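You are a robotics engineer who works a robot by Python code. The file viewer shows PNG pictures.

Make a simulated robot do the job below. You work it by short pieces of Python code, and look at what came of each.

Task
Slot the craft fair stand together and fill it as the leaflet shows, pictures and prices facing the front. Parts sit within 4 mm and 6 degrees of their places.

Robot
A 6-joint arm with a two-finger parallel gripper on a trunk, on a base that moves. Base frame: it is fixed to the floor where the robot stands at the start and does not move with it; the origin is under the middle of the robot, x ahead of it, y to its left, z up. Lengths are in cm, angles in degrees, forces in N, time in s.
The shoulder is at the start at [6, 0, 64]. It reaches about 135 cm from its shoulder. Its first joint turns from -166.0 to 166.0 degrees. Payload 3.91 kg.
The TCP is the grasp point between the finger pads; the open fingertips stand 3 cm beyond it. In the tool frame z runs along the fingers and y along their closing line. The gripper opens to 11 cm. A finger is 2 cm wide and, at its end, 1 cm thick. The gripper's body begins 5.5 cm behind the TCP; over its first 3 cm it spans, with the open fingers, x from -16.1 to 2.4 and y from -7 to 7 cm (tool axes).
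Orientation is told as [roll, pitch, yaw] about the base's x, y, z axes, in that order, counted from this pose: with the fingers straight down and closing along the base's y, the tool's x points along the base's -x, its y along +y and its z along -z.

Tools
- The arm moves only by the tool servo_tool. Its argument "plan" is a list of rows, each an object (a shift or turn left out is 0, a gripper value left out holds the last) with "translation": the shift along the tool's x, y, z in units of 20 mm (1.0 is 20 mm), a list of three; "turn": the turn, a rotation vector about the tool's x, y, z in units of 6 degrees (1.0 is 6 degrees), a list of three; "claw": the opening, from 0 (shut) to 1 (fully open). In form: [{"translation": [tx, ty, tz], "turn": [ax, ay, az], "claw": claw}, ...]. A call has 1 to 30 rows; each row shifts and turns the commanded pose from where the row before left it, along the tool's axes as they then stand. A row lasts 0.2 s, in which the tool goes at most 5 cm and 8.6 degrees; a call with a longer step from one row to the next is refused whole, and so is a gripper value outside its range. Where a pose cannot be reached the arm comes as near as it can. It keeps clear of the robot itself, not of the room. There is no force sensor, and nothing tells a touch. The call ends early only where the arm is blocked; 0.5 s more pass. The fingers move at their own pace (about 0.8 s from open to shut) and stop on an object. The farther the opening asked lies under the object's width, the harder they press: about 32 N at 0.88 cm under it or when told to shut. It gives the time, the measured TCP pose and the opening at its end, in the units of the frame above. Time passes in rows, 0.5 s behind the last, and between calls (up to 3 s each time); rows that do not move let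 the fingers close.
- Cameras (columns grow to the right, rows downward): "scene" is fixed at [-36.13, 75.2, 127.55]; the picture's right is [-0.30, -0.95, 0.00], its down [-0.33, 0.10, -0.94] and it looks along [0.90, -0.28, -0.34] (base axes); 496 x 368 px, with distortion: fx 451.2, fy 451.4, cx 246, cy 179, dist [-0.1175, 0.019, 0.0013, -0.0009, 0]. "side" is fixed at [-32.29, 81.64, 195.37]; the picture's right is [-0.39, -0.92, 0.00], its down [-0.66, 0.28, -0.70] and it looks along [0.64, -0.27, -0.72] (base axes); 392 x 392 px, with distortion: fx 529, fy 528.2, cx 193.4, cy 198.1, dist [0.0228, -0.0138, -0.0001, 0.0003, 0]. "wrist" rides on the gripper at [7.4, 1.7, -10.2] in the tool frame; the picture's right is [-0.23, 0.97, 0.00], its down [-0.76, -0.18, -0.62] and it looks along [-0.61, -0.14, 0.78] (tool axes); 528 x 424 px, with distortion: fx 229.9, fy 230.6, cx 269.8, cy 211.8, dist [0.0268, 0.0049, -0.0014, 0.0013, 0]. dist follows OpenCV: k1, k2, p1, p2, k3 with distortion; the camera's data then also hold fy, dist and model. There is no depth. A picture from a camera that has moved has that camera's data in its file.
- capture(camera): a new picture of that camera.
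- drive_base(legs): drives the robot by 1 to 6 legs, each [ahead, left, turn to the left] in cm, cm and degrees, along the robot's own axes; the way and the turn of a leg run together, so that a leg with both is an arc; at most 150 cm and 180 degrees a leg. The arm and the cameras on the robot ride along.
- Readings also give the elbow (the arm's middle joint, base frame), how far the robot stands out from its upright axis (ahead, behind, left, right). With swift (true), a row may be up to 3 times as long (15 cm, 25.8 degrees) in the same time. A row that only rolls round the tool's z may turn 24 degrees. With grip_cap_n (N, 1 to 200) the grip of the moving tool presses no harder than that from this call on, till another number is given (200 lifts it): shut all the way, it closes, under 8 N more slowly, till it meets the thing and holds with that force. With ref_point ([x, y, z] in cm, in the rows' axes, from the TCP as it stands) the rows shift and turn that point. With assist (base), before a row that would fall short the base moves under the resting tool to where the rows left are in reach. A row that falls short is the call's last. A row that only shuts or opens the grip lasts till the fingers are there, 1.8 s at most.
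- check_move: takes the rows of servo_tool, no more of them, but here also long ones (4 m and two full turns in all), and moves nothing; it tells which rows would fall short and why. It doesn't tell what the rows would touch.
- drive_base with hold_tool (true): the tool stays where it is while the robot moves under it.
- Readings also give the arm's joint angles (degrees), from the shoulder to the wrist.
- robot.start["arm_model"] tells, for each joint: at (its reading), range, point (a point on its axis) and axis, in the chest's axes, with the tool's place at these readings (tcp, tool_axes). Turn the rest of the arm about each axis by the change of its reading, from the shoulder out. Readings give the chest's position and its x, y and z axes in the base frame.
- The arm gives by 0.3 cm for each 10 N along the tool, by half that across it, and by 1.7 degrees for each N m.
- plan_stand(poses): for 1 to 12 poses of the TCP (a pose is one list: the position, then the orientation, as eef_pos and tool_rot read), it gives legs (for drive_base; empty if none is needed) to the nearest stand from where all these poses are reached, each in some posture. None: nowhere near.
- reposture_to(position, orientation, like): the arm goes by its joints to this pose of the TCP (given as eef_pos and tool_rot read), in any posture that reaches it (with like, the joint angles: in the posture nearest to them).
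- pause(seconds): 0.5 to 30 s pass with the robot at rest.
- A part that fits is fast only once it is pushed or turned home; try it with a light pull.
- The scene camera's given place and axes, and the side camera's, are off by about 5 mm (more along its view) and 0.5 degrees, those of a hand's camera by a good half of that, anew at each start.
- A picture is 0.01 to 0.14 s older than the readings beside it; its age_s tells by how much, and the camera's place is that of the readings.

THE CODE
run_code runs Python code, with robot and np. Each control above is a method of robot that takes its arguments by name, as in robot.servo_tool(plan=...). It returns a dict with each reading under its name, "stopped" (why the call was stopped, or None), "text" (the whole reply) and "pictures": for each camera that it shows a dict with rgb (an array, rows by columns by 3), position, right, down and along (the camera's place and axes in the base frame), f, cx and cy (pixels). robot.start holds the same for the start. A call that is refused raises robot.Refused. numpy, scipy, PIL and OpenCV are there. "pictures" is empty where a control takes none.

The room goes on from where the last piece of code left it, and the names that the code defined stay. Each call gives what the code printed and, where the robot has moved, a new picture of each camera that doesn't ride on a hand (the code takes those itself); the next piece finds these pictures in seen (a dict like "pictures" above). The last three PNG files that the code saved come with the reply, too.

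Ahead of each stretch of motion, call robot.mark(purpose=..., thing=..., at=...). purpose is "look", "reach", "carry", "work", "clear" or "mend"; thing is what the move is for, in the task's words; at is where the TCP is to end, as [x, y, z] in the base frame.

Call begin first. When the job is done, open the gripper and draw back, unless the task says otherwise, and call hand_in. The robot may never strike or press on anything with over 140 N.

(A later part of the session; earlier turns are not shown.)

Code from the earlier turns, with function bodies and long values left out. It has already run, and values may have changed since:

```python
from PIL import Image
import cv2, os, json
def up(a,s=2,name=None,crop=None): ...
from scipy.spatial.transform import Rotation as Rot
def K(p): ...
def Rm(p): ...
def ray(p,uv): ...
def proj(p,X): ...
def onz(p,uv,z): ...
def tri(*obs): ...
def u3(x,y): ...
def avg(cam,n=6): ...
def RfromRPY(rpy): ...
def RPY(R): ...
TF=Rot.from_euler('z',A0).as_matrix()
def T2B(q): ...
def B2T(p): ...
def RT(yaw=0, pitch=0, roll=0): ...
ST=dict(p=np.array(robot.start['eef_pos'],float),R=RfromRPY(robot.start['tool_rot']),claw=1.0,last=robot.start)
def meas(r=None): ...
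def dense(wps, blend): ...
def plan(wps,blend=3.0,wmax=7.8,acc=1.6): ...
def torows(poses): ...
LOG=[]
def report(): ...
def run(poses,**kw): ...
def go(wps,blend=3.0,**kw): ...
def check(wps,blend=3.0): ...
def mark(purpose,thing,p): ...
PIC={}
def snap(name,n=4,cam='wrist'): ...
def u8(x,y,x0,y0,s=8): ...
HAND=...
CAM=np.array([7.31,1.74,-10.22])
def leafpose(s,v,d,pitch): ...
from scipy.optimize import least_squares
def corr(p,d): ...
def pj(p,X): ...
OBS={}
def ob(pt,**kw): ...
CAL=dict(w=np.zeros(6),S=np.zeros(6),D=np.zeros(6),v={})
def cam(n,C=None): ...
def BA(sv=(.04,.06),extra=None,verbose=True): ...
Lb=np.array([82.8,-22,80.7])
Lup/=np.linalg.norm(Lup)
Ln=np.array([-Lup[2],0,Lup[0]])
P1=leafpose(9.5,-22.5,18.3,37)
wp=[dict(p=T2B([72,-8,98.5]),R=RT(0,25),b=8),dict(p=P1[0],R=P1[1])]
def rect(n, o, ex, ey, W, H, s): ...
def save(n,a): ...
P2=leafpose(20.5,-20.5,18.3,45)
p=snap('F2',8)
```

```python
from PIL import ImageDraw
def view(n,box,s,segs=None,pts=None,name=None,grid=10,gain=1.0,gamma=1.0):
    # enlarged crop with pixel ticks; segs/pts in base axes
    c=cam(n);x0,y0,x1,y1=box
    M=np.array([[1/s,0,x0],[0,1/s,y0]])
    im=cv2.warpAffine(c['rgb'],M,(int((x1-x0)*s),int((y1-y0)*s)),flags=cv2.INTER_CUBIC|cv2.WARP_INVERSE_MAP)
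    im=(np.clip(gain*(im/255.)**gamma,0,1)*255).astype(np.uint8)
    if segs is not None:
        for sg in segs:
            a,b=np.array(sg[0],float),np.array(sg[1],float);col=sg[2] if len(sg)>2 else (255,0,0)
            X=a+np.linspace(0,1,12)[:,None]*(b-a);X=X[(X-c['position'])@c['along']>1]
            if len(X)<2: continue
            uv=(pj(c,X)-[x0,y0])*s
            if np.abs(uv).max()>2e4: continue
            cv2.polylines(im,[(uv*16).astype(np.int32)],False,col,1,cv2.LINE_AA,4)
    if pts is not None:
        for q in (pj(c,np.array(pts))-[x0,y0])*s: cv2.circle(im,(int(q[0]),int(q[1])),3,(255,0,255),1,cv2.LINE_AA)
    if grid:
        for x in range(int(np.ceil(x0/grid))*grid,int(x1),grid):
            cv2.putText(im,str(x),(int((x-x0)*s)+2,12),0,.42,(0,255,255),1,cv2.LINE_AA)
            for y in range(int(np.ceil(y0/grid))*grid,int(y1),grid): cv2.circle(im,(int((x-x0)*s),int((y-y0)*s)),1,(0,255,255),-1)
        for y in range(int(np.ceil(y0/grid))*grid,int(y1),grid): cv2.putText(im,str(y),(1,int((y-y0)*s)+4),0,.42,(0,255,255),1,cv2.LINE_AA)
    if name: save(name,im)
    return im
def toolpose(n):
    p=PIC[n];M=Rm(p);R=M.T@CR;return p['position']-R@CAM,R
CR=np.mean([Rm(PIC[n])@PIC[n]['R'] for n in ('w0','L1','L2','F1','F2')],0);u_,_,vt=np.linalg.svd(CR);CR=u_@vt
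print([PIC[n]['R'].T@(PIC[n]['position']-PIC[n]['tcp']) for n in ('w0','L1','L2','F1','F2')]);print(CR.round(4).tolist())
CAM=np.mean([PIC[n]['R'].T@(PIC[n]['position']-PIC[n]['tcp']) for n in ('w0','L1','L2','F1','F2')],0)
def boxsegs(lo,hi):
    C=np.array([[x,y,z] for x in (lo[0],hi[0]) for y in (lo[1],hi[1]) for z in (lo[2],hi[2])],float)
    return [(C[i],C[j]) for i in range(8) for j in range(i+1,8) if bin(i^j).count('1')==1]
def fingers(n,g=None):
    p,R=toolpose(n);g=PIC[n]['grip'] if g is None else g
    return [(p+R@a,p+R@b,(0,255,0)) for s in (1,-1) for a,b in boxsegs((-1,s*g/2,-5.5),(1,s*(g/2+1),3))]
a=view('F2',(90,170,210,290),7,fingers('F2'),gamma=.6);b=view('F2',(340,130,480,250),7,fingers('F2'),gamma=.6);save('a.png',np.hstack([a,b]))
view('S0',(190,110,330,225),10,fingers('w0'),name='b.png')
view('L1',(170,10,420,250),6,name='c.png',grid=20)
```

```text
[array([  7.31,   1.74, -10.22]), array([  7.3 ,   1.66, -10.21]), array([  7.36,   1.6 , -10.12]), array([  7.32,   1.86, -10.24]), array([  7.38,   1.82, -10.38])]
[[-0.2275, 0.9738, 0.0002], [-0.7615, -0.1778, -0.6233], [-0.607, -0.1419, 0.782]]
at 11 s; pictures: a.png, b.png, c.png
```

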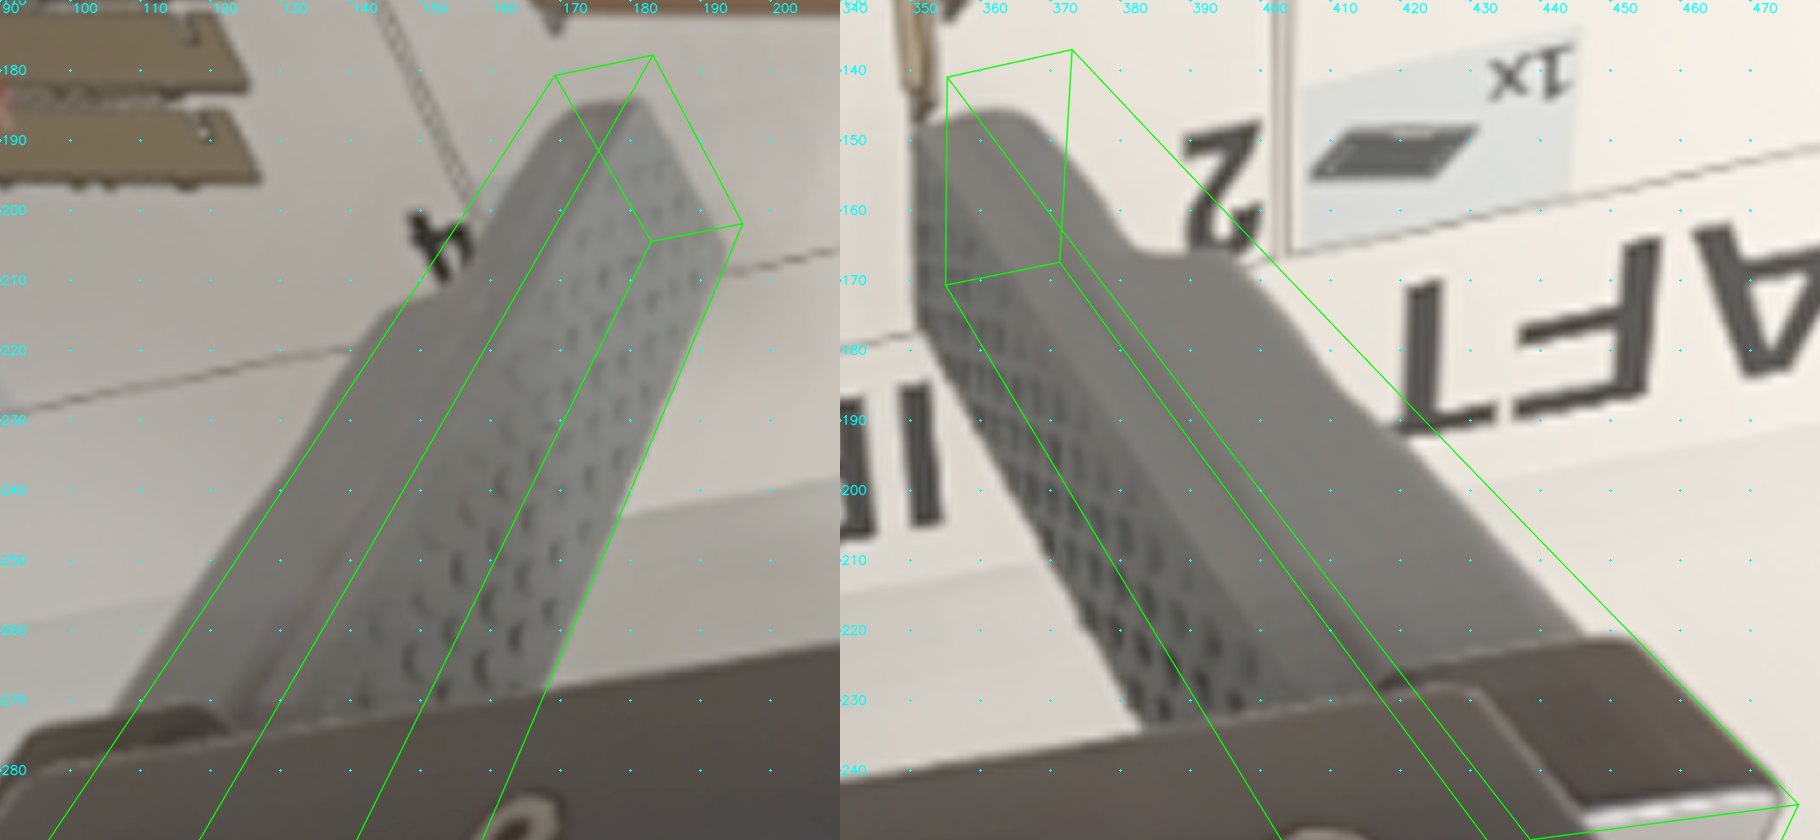

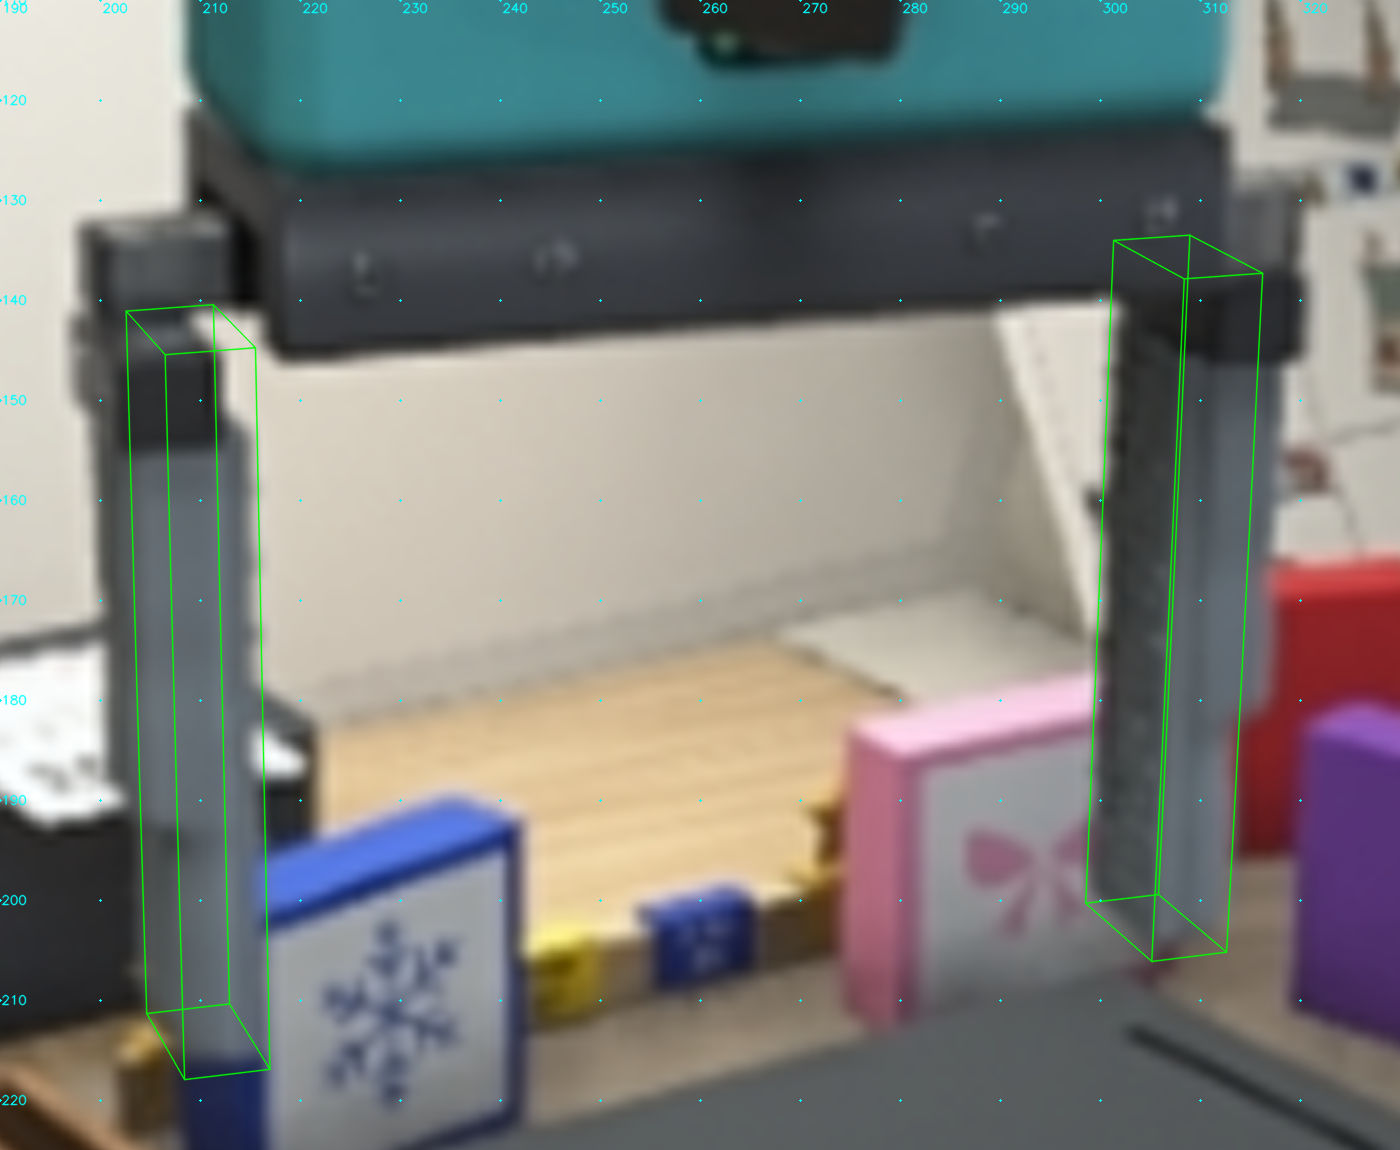

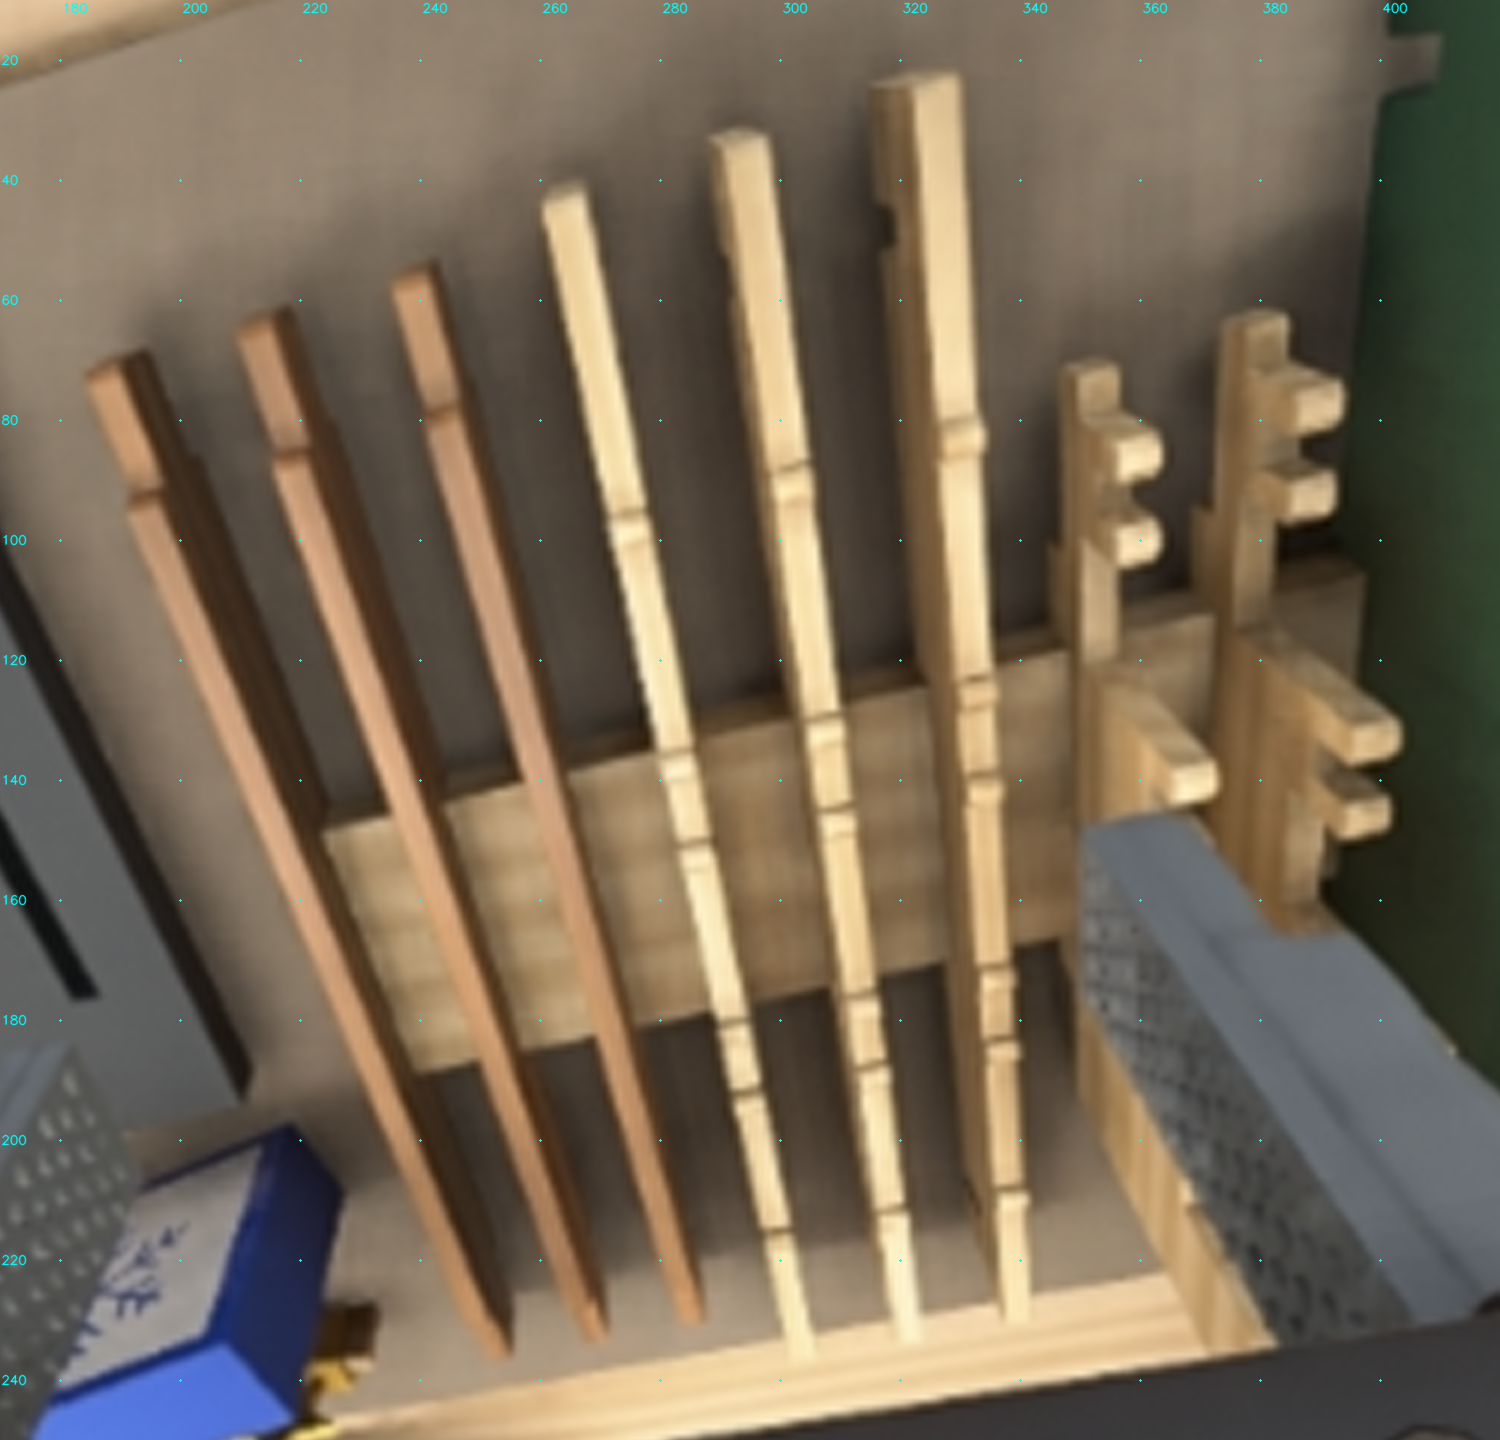

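```python
for n in ('L1','L2','F1','F2'):
    p,R=toolpose(n);c=PIC[n]['cmd']
    print(n,'cam-cmd',B2T(p-c[0]),B2T(np.degrees(Rot.from_matrix(R@c[1].T).as_rotvec())),'read-cmd',B2T(PIC[n]['tcp']-c[0]),B2T(np.degrees(Rot.from_matrix(PIC[n]['R']@c[1].T).as_rotvec())))
for i in range(3):
    q=robot.capture(camera='wrist');print({k:v for k,v in q.items() if k!='pictures'},q['pictures']['wrist']['position'],q['pictures']['wrist']['along'].tolist())
for l in LOG: print(l[3]['chest position'],l[3]['chest axes'],l[3]['robot x, y, heading'])
a=view('L1',(120,175,205,280),9,gamma=.7);b=view('F1',(340,135,440,240),9,gamma=.5);save('a.png',np.hstack([a,b]))
a=view('F1',(120,175,205,280),9,gamma=.6);b=view('L1',(340,135,440,240),9,gamma=.7);save('b.png',np.hstack([a,b]))
```

```text
L1 cam-cmd [-0.2  -0.07  0.15] [-0.07 -0.11 -0.17] read-cmd [-0.21  0.01  0.19] [-0.  -0.2 -0.2]
L2 cam-cmd [-0.18 -0.23  0.16] [ 0.47 -0.01 -0.11] read-cmd [-0.16 -0.1   0.28] [ 0.5  -0.   -0.17]
F1 cam-cmd [0.01 0.13 0.17] [ 0.31 -0.15  0.24] read-cmd [0.01 0.01 0.15] [ 0.24 -0.1   0.28]
F2 cam-cmd [-0.18  0.1   0.17] [ 0.32  0.11 -0.06] read-cmd [-0.04  0.02  0.13] [ 0.28 -0.   -0.02]
{'stopped': None, 'text': 'taken', 'taken': ''} [ 80.08   0.33 107.89] [0.9851, 0.1167, -0.1264]
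{'stopped': None, 'text': 'taken', 'taken': ''} [ 80.08   0.33 107.89] [0.9851, 0.1167, -0.1264]
{'stopped': None, 'text': 'taken', 'taken': ''} [ 80.08   0.33 107.89] [0.9851, 0.1167, -0.1264]
[6.12, 0.14, 63.82] [[1.0, 0.0, -0.0027], [0.0, 1.0, -0.0026], [0.0027, 0.0026, 1.0]] [-0.03, 0.24, -0.1]
[6.05, 0.1, 63.83] [[1.0, 0.0001, -0.0028], [-0.0001, 1.0, -0.0012], [0.0028, 0.0012, 1.0]] [-0.03, 0.24, -0.1]
[6.25, 0.11, 63.97] [[1.0, 0.0, -0.004], [0.0, 1.0, 0.0002], [0.004, -0.0002, 1.0]] [-0.03, 0.24, -0.1]
[6.27, 0.11, 63.97] [[1.0, 0.0, -0.0042], [0.0, 1.0, 0.0001], [0.0042, -0.0001, 1.0]] [-0.03, 0.24, -0.1]
at 11 s; pictures: a.png, b.png
```

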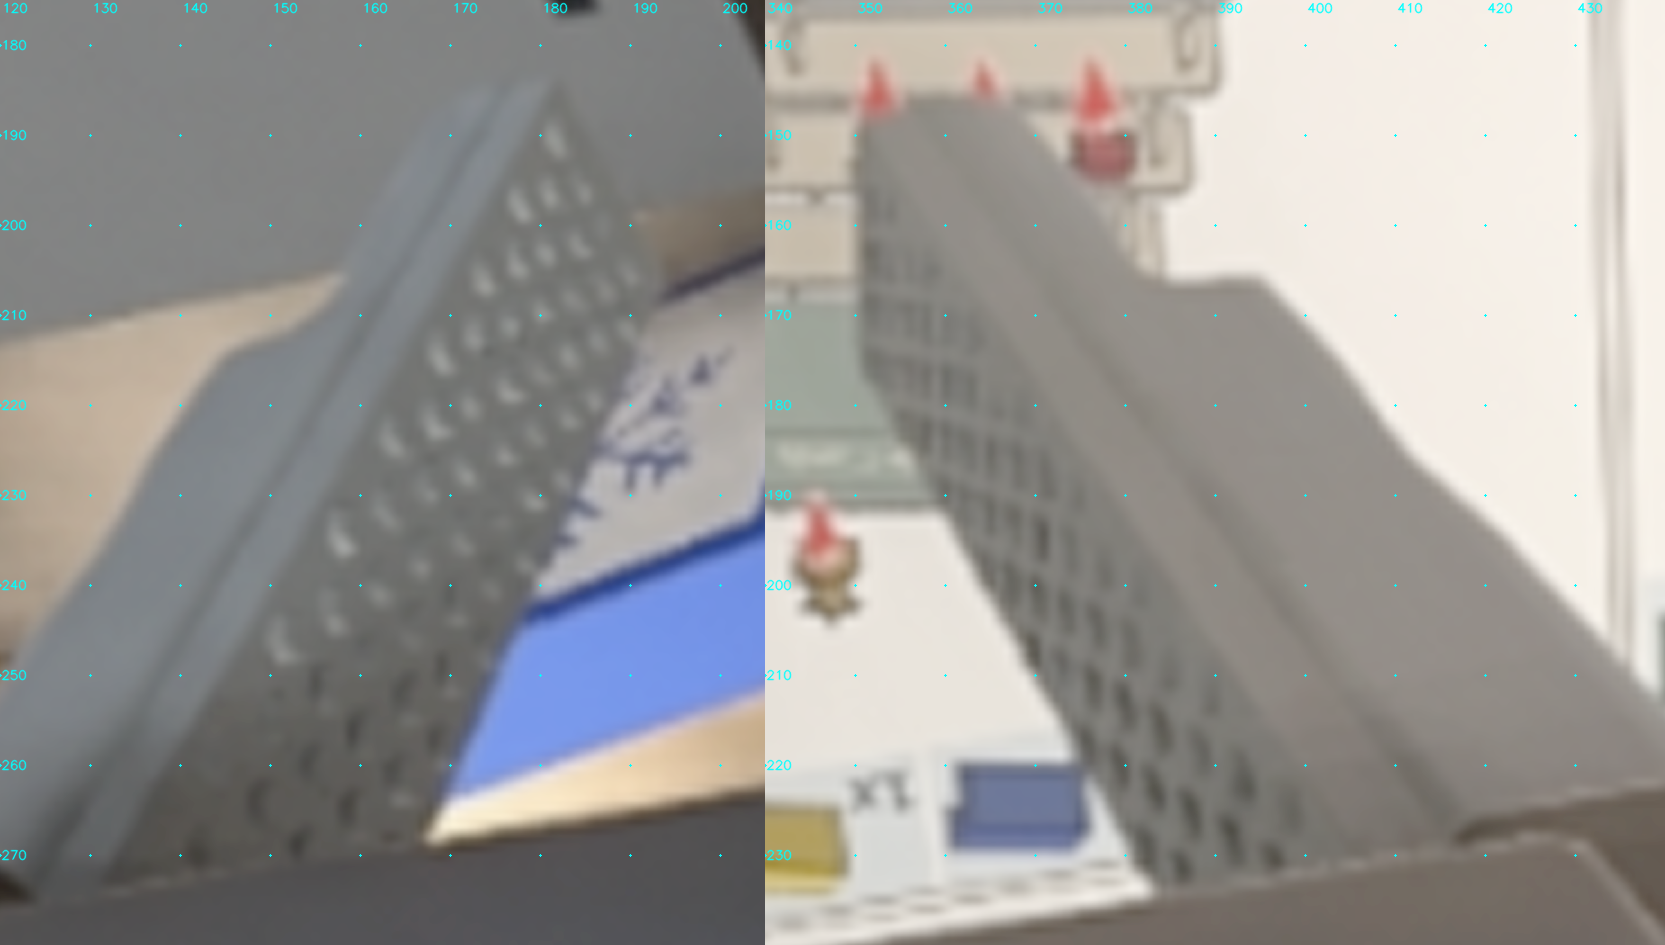

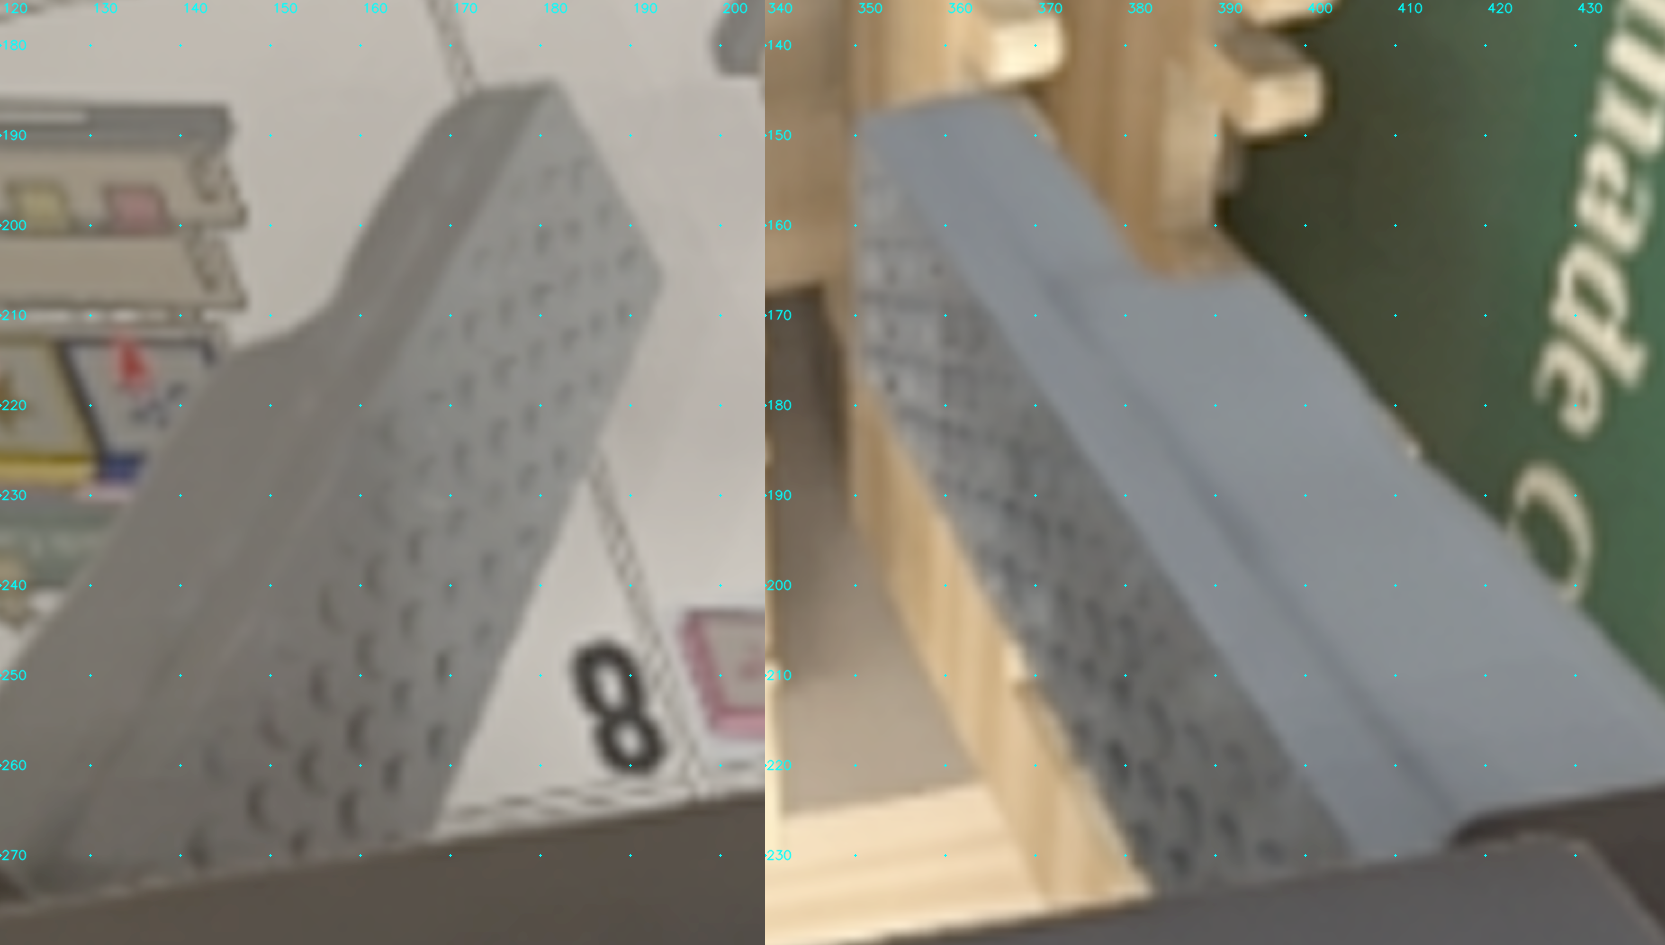

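```python
CAM=np.array([7.35,1.72,-10.22])
def fuse(p):
    if 'raw' not in p: p['raw']=(np.array(p['position']),Rm(p))
    pos,M=p['raw'];Rc=M.T@CR;R=Rot.from_matrix([Rc,p['R']]).mean().as_matrix()
    t=(pos-R@CAM+p['tcp'])/2;p['tp']=(t,R);p['position']=t+R@CAM;p['right'],p['down'],p['along']=CR@R.T
for n in ('w0','L1','L2','F1','F2'): fuse(PIC[n])
def snap(name,n=4,cam='wrist'):
    p=avg(cam,n);p['tcp'],p['R']=meas();p['grip']=ST['last']['grip_width'];p['cmd']=(ST['p'].copy(),ST['R'].copy());PIC[name]=p
    if cam=='wrist':
        fuse(p);print(name,'pose-cmd',B2T(p['tp'][0]-ST['p']),B2T(np.degrees(Rot.from_matrix(p['tp'][1]@ST['R'].T).as_rotvec())))
    return p
def toolpose(n):
    # tool pose that goes with the (adjusted) camera of view n
    c=cam(n);t=toolcam();Mc=np.array([c['right'],c['down'],c['along']]);Mt=np.array([t['right'],t['down'],t['along']])
    R=Mc.T@Mt;return c['position']-R@t['position'],R
def toolcam(C=None):
    C=C or CAL;p={k:PIC['L1'][k] for k in('f','fy','cx','cy','dist')};p['position']=CAM;p['right'],p['down'],p['along']=CR
    return corr(p,C['w'])
def linedist(c,a,b,uv):
    X=np.array(a,float)+np.linspace(0,1,21)[:,None]*(np.array(b,float)-np.array(a,float));q=pj(c,X)
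    i=int(np.argmin(np.linalg.norm((q[1:]+q[:-1])/2-uv,axis=1)));d=q[i+1]-q[i];d/=np.linalg.norm(d);e=np.array(uv)-q[i];return d[0]*e[1]-d[1]*e[0]
def fres(C,hw,zt=3.0,g=5.5,xb=2.2):
    c=toolcam(C);r=list((pj(c,[[hw,-g,zt],[-hw,-g,zt],[hw,g,zt],[-hw,g,zt]])-[[181.5,184],[193.8,205.5],[350.2,148],[350.3,176.3]]).ravel())
    for x,y,uv in [(-hw,-g,(167.3,268)),(hw,-g,(131,272.5)),(-hw,g,(383,234)),(hw,g,(406,230))]: r.append(linedist(c,(x,y,3),(x,y,-6),uv))
    for uv in [(167,268.7),(383,234.5)]: r.append(linedist(c,(xb,-7,-5.5),(xb,7,-5.5),uv))
    return np.array(r)
for free in (0,1):
    s=least_squares(lambda x:np.r_[fres(dict(w=x[:6]),x[6],x[8],x[9],x[7])/.4,x[:3]/.3,x[3:6]/.3,(x[8]-3)/(.3 if free else .001),(x[9]-5.5)/(.1 if free else .001)],np.r_[np.zeros(6),1,2.2,3,5.5])
    print(s.x,s.fun*.4,toolcam(dict(w=s.x[:6]))['position'])
```

```text
[ 0.25 -0.19 -0.19 -0.16 -0.29  0.09  0.96  2.35  3.    5.5 ] [ 0.04 -0.26 -0.02  0.65  0.01  0.16  0.14 -0.64  0.05 -0.02 -0.08 -0.05  0.19 -0.17  0.33 -0.25 -0.25 -0.21 -0.38  0.12  0.   -0.  ] [  7.55   2.02 -10.25]
[ 0.25 -0.19 -0.12 -0.16 -0.29  0.09  0.95  2.36  2.98  5.47] [ 0.05 -0.26 -0.01  0.64  0.01  0.16  0.14 -0.64  0.05 -0.02 -0.08 -0.05  0.19 -0.17  0.33 -0.25 -0.16 -0.21 -0.38  0.12 -0.03 -0.12] [  7.51   2.01 -10.2 ]
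at 11 s; pictures: none, as the robot has not moved
```

```python
def extra(C,P): return fres(C,.96,3.0,5.5,2.36)/.4
PT=BA(extra=extra,verbose=False)
for k in ('sLb','sRb','sLf','sRf','BL','BR','FL','pinkb','blueb','purpb'): print(k,B2T(PT[k]))
tgt=T2B([67,40,99])
wp=[dict(p=T2B([78,-12,105]),R=RT(0,30),b=8,claw=.8),dict(p=tgt,R=RT(0.5,0),claw=1.5/11)]
print([((B2T(p_+HAND@R_.T)-Lb)@Ln).min().round(1) for p_,R_,c in plan(wp)])
mark('reach','first side panel',tgt)
r=go(wp)
p=snap('L3');view('L3',(0,0,528,290),3,name='a.png',grid=20);view('L3',(330,0,528,240),6,name='b.png',grid=20)
```

```text
w [ 0.23 -0.2  -0.19 -0.1  -0.36  0.12] +- [0.04 0.02 0.02 0.11 0.14 0.08] 
S [ 0.21 -0.32  0.69 -0.79  0.21  0.05] D [ 0.14 -0.41 -0.18 -0.13 -0.32  0.4 ]
L1 [-0.01  0.03  0.    0.01  0.01  0.  ]
L2 [ 0.   -0.02 -0.   -0.01 -0.01  0.01]
sLb [64.56 33.73 82.47]
sRb [64.8  13.81 82.45]
sLf [55.61 33.83 82.69]
sRf [55.81 13.86 82.84]
BL [67.9  35.98 82.35]
BR [68.24 11.51 82.26]
FL [52.15 35.76 82.49]
pinkb [70.79 16.72 80.69]
blueb [69.83 36.18 80.78]
purpb [66.63  6.84 80.75]
[np.float64(4.4), np.float64(6.3), np.float64(8.8), np.float64(11.2), np.float64(13.0), np.float64(13.3), np.float64(13.2), np.float64(13.0), np.float64(12.8), np.float64(12.7), np.float64(12.6), np.float64(12.4), np.float64(12.3), np.float64(12.2), np.float64(12.1), np.float64(12.0), np.float64(12.0), np.float64(11.9), np.float64(11.9)]
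t 16.6  TCP(table) [66.72 39.78 99.36] err(table) [-0.28 -0.22  0.36] rot err(table) [ 0.  -0.1 -0. ] grip 1.48 J [-49.3, 13.6, 0.0, 81.7, -0.1, 84.6, 33.7]  
L3 pose-cmd [-0.25 -0.09  0.32] [-0.03 -0.09  0.  ]
at 17 s; pictures: scene, side, a.png, b.png
```

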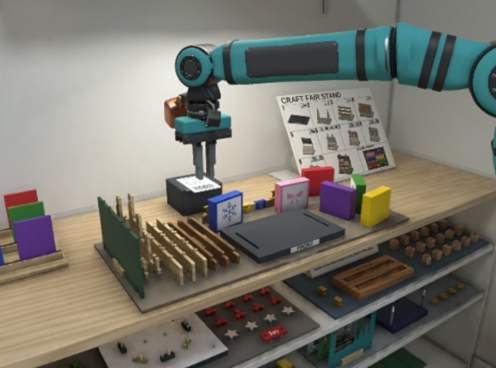

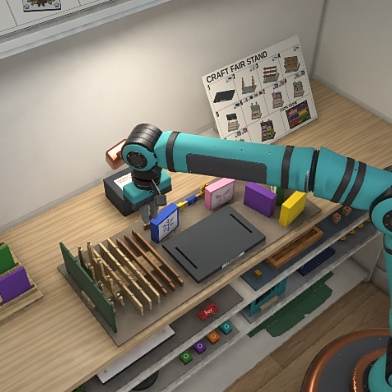

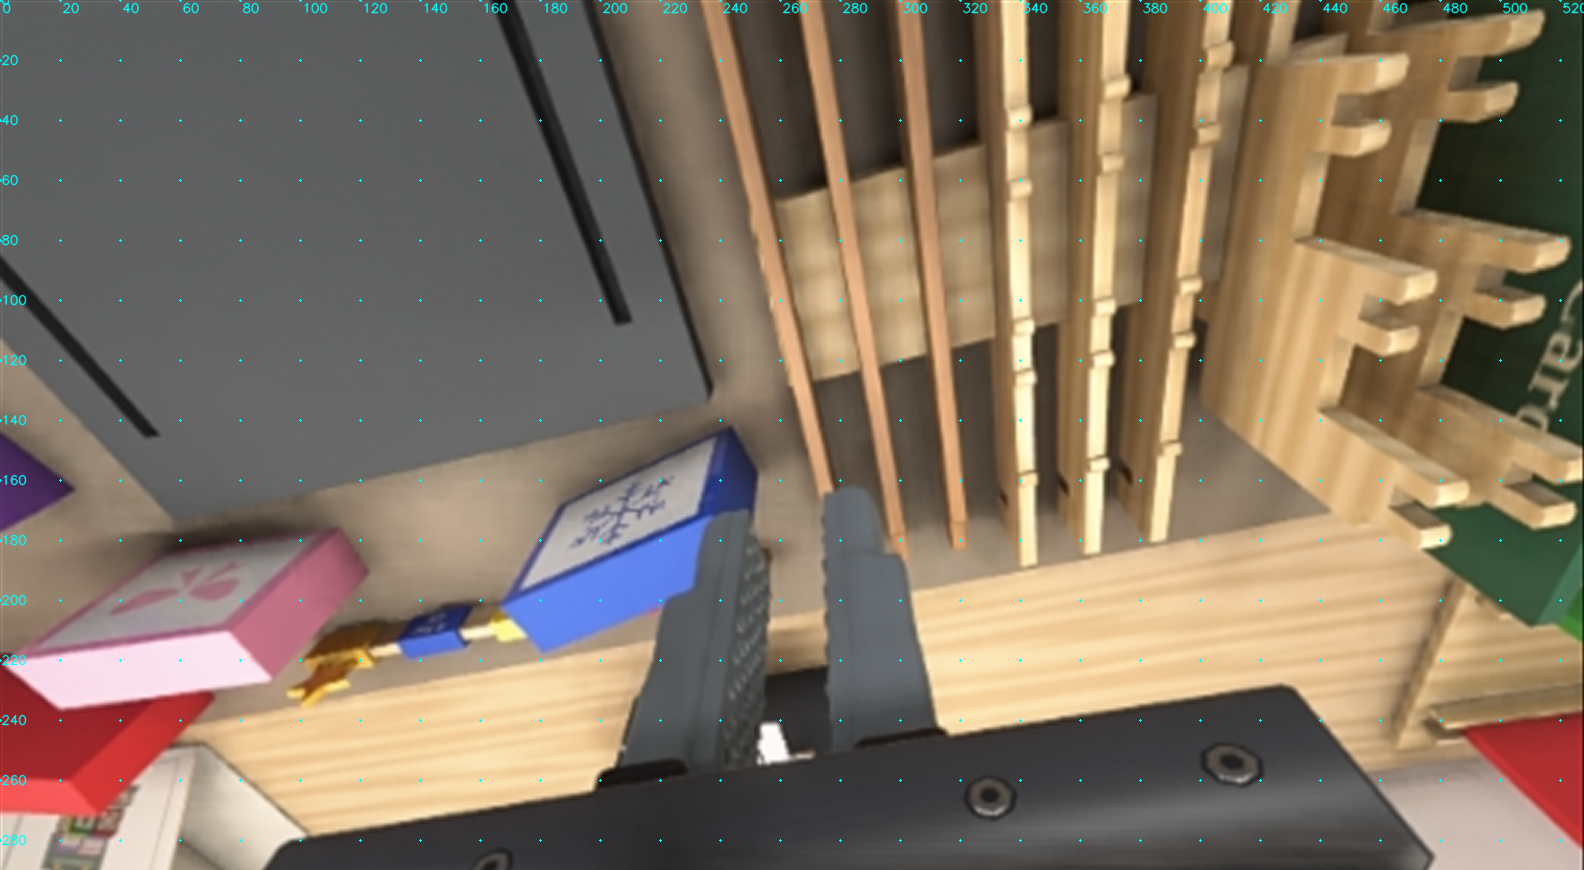

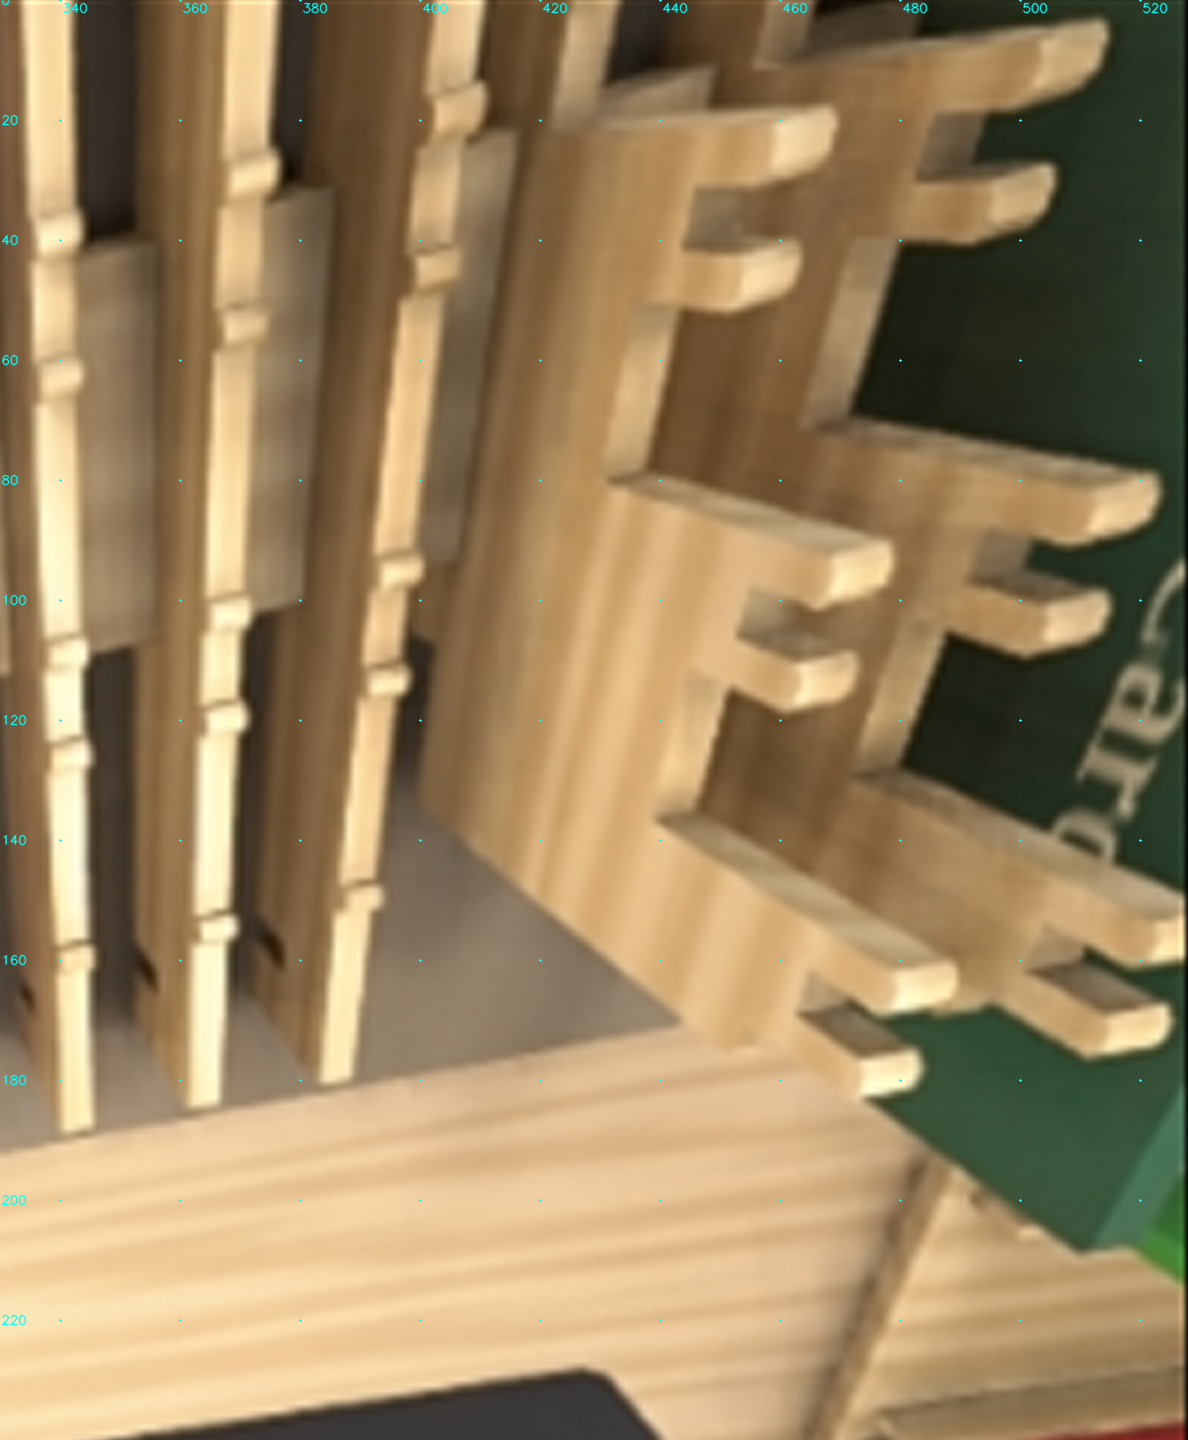

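```python
def obz(pt,v,xy,o,s): OBS.setdefault(pt,{})[v]=(o[0]+xy[0]/s,o[1]+xy[1]/s)
N1={'A':[(676,768),(695,853),(737,1030),(748,1100),(777,1238)],'B':[(826,732),(838,822),(862,1005),(872,1077),(893,1220)],'C':[(977,690),(984,790),(997,980),(1003,1050),(1013,1197)]}
N3={'A':[(57,237),(58,375),(68,652),(70,753),(75,957)],'B':[(255,175),(245,325),(230,613),(225,717),(217,927)],'C':[(460,103),(437,265),(402,570),(388,680),(364,895)]}
for f in 'ABC':
    for i in range(5): obz('n%s%d'%(f,i+2),'L1',N1[f][i],(170,10),6);obz('n%s%d'%(f,i+2),'L3',N3[f][i],(330,0),6)
obz('p1t','L1',(1085,680),(170,10),6);obz('p1t','L3',(553,130),(330,0),6)
obz('p2t','L1',(1232,640),(170,10),6);obz('p2t','L3',(755,65),(330,0),6)
for k,xy in dict(BL=(709,399),BR=(176,522),sLb=(623,323),sRb=(152,436),pinkb=(337,529),blueb=(732,427),purpb=(75,489)).items(): obz(k,'L3',xy,(0,0),3)
PT=BA(extra=extra)
```

```text
w [ 0.23 -0.2  -0.19 -0.1  -0.36  0.13] +- [0.04 0.02 0.02 0.11 0.13 0.08] 
S [ 0.21 -0.33  0.73 -0.78  0.2   0.03] D [ 0.15 -0.39 -0.13 -0.14 -0.32  0.39]
L1 [-0.01  0.02 -0.    0.01  0.01  0.  ]
L2 [ 0.01 -0.03 -0.   -0.02 -0.02  0.01]
L3 [-0.01  0.02  0.01  0.02  0.01  0.  ]
BL [67.88 35.97 82.37] {'L1': 1.3, 'L2': 0.6, 'S1': 0.3, 'D1': 1.2, 'L3': 0.2}
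BR [68.29 11.48 82.21] {'L1': 0.6, 'L2': 0.8, 'S1': 1.5, 'D1': 1.4, 'L3': 0.4}
FL [52.14 35.76 82.5 ] {'L1': 0.6, 'S1': 1.0, 'D1': 1.3}
FR [53.06 11.19 81.98] {'S1': 0.0, 'D1': 0.0}
sLb [64.54 33.73 82.47] {'L1': 0.4, 'L2': 0.2, 'S1': 0.5, 'D1': 0.2, 'L3': 0.0}
sRb [64.78 13.83 82.46] {'L1': 0.2, 'L2': 0.1, 'S1': 0.1, 'D1': 0.3, 'L3': 0.1}
sLf [55.6  33.83 82.7 ] {'L1': 0.2, 'S1': 0.5, 'D1': 0.1}
sRf [55.8  13.87 82.83] {'L2': 0.3, 'S1': 0.8, 'D1': 0.6}
pinkb [70.67 16.76 80.8 ] {'L1': 0.8, 'L2': 0.4, 'D1': 1.3, 'L3': 0.6}
blueb [69.79 36.19 80.76] {'L1': 0.7, 'L2': 0.2, 'L3': 0.3}
purpb [66.61  6.86 80.74] {'L1': 0.2, 'L2': 0.2, 'S1': 0.3, 'D1': 0.7, 'L3': 0.4}
lTL [ 97.3  -0.6 106.3] {'S1': 0.1, 'D1': 0.1}
lTR [ 97.95 -42.21 106.28] {'S1': 0.1, 'D1': 0.1}
lBR [ 82.54 -42.17  80.69] {'S1': 0.2, 'D1': 0.2}
mFL [50.39 61.48 80.3 ] {'S1': 0.3, 'D1': 0.4}
mBL [79.57 62.29 80.57] {'S1': 0.0, 'D1': 0.1}
lmid [ 82.64 -26.69  81.15] {'L2': 0.1, 'D1': 0.2}
nA2 [61.42 47.37 85.19] {'L1': 0.3, 'L3': 0.2}
nA3 [63.06 47.39 85.1 ] {'L1': 0.1, 'L3': 0.1}
nA4 [67.03 47.53 84.93] {'L1': 0.1, 'L3': 0.1}
nA5 [68.64 47.49 85.11] {'L1': 0.2, 'L3': 0.1}
nA6 [72.62 47.54 84.94] {'L1': 0.3, 'L3': 0.2}
nB2 [61.36 49.98 85.25] {'L1': 0.2, 'L3': 0.1}
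nB3 [63.05 50.   85.16] {'L1': 0.2, 'L3': 0.1}
nB4 [66.95 50.04 85.1 ] {'L1': 0.3, 'L3': 0.2}
nB5 [68.58 50.03 85.21] {'L1': 0.1, 'L3': 0.1}
nB6 [72.49 50.1  85.15] {'L1': 0.1, 'L3': 0.1}
nC2 [61.25 52.53 85.27] {'L1': 0.2, 'L3': 0.1}
nC3 [62.96 52.52 85.31] {'L1': 0.2, 'L3': 0.2}
nC4 [66.89 52.6  85.25] {'L1': 0.1, 'L3': 0.1}
nC5 [68.63 52.68 85.08] {'L1': 0.1, 'L3': 0.1}
nC6 [72.47 52.71 85.12] {'L1': 0.1, 'L3': 0.1}
p1t [62.04 54.6  83.68] {'L1': 1.0, 'L3': 0.7}
p2t [61.99 57.13 83.6 ] {'L1': 0.7, 'L3': 0.5}
at 17 s; pictures: none, as the robot has not moved
```

```python
A0=np.radians(15.7);TF=Rot.from_euler('z',A0).as_matrix()
for k in ('sLb','sRb','sLf','sRf','BL','BR','FL','nA2','nA6','nB2','nB6','nC2','nC6','p1t','p2t'): print(k,B2T(PT[k]))
def rectg(n,axis,val,r0,r1,s,gamma=1.,name=None,step=1.):
    # plane of constant table axis; returns picture with cm grid. axis 'v': right=u, up=z; 'u': right=-v, up=z; 'z': right=-v, up=u
    if axis=='v': o=(r0[0],val,r1[1]);ex=(1,0,0);ey=(0,0,-1);sx=1
    if axis=='u': o=(val,r0[1],r1[1]);ex=(0,-1,0);ey=(0,0,-1);sx=-1
    if axis=='z': o=(r1[1],r0[1],val);ex=(0,-1,0);ey=(-1,0,0);sx=-1
    im=rect(n,o,ex,ey,r0[1]-r0[0],r1[1]-r1[0],s);im=(np.clip((im/255.)**gamma,0,1)*255).astype(np.uint8)
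    for a in np.arange(np.ceil(r0[0]),r0[1],step):
        x=int(round(((a-r0[0]) if sx>0 else (r0[1]-a))*s));cv2.putText(im,'%g'%a,(x-8,12),0,.45,(0,255,255),1,cv2.LINE_AA)
        for b in np.arange(np.ceil(r1[0]),r1[1],step):
            y=int(round((r1[1]-b)*s));cv2.drawMarker(im,(x,y),(0,255,255),cv2.MARKER_CROSS,5,1)
    for b in np.arange(np.ceil(r1[0]),r1[1],step): cv2.putText(im,'%g'%b,(1,int((r1[1]-b)*s)+4),0,.45,(0,255,255),1,cv2.LINE_AA)
    if name: save(name,im)
    return im
rectg('L3','v',54.05,(57,75),(80,96),80,name='a.png')
rectg('L1','v',59.25,(53,79),(80,96),60,name='b.png',gamma=.7)
save('c.png',np.vstack([rectg('L2','v',38.6,(53,79),(79.5,86),60,gamma=.7),rectg('L1','v',39.2,(53,79),(79.5,86),60,gamma=.7),rectg('L3','v',51.5,(53,79),(79.5,86),60,gamma=.7)]))
```

```text
sLb [64.95 32.94 82.47]
sRb [64.94 13.03 82.46]
sLf [56.01 33.15 82.7 ]
sRf [55.97 13.18 82.83]
BL [68.31 35.14 82.37]
BR [68.43 10.65 82.21]
FL [52.57 35.12 82.5 ]
nA2 [61.99 46.62 85.19]
nA6 [73.2  46.65 84.94]
nB2 [61.97 49.23 85.25]
nB6 [73.1  49.21 85.15]
nC2 [61.88 51.77 85.27]
nC6 [73.1  51.82 85.12]
p1t [62.7  53.84 83.68]
p2t [62.69 56.37 83.6 ]
at 17 s; pictures: a.png, b.png, c.png
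```

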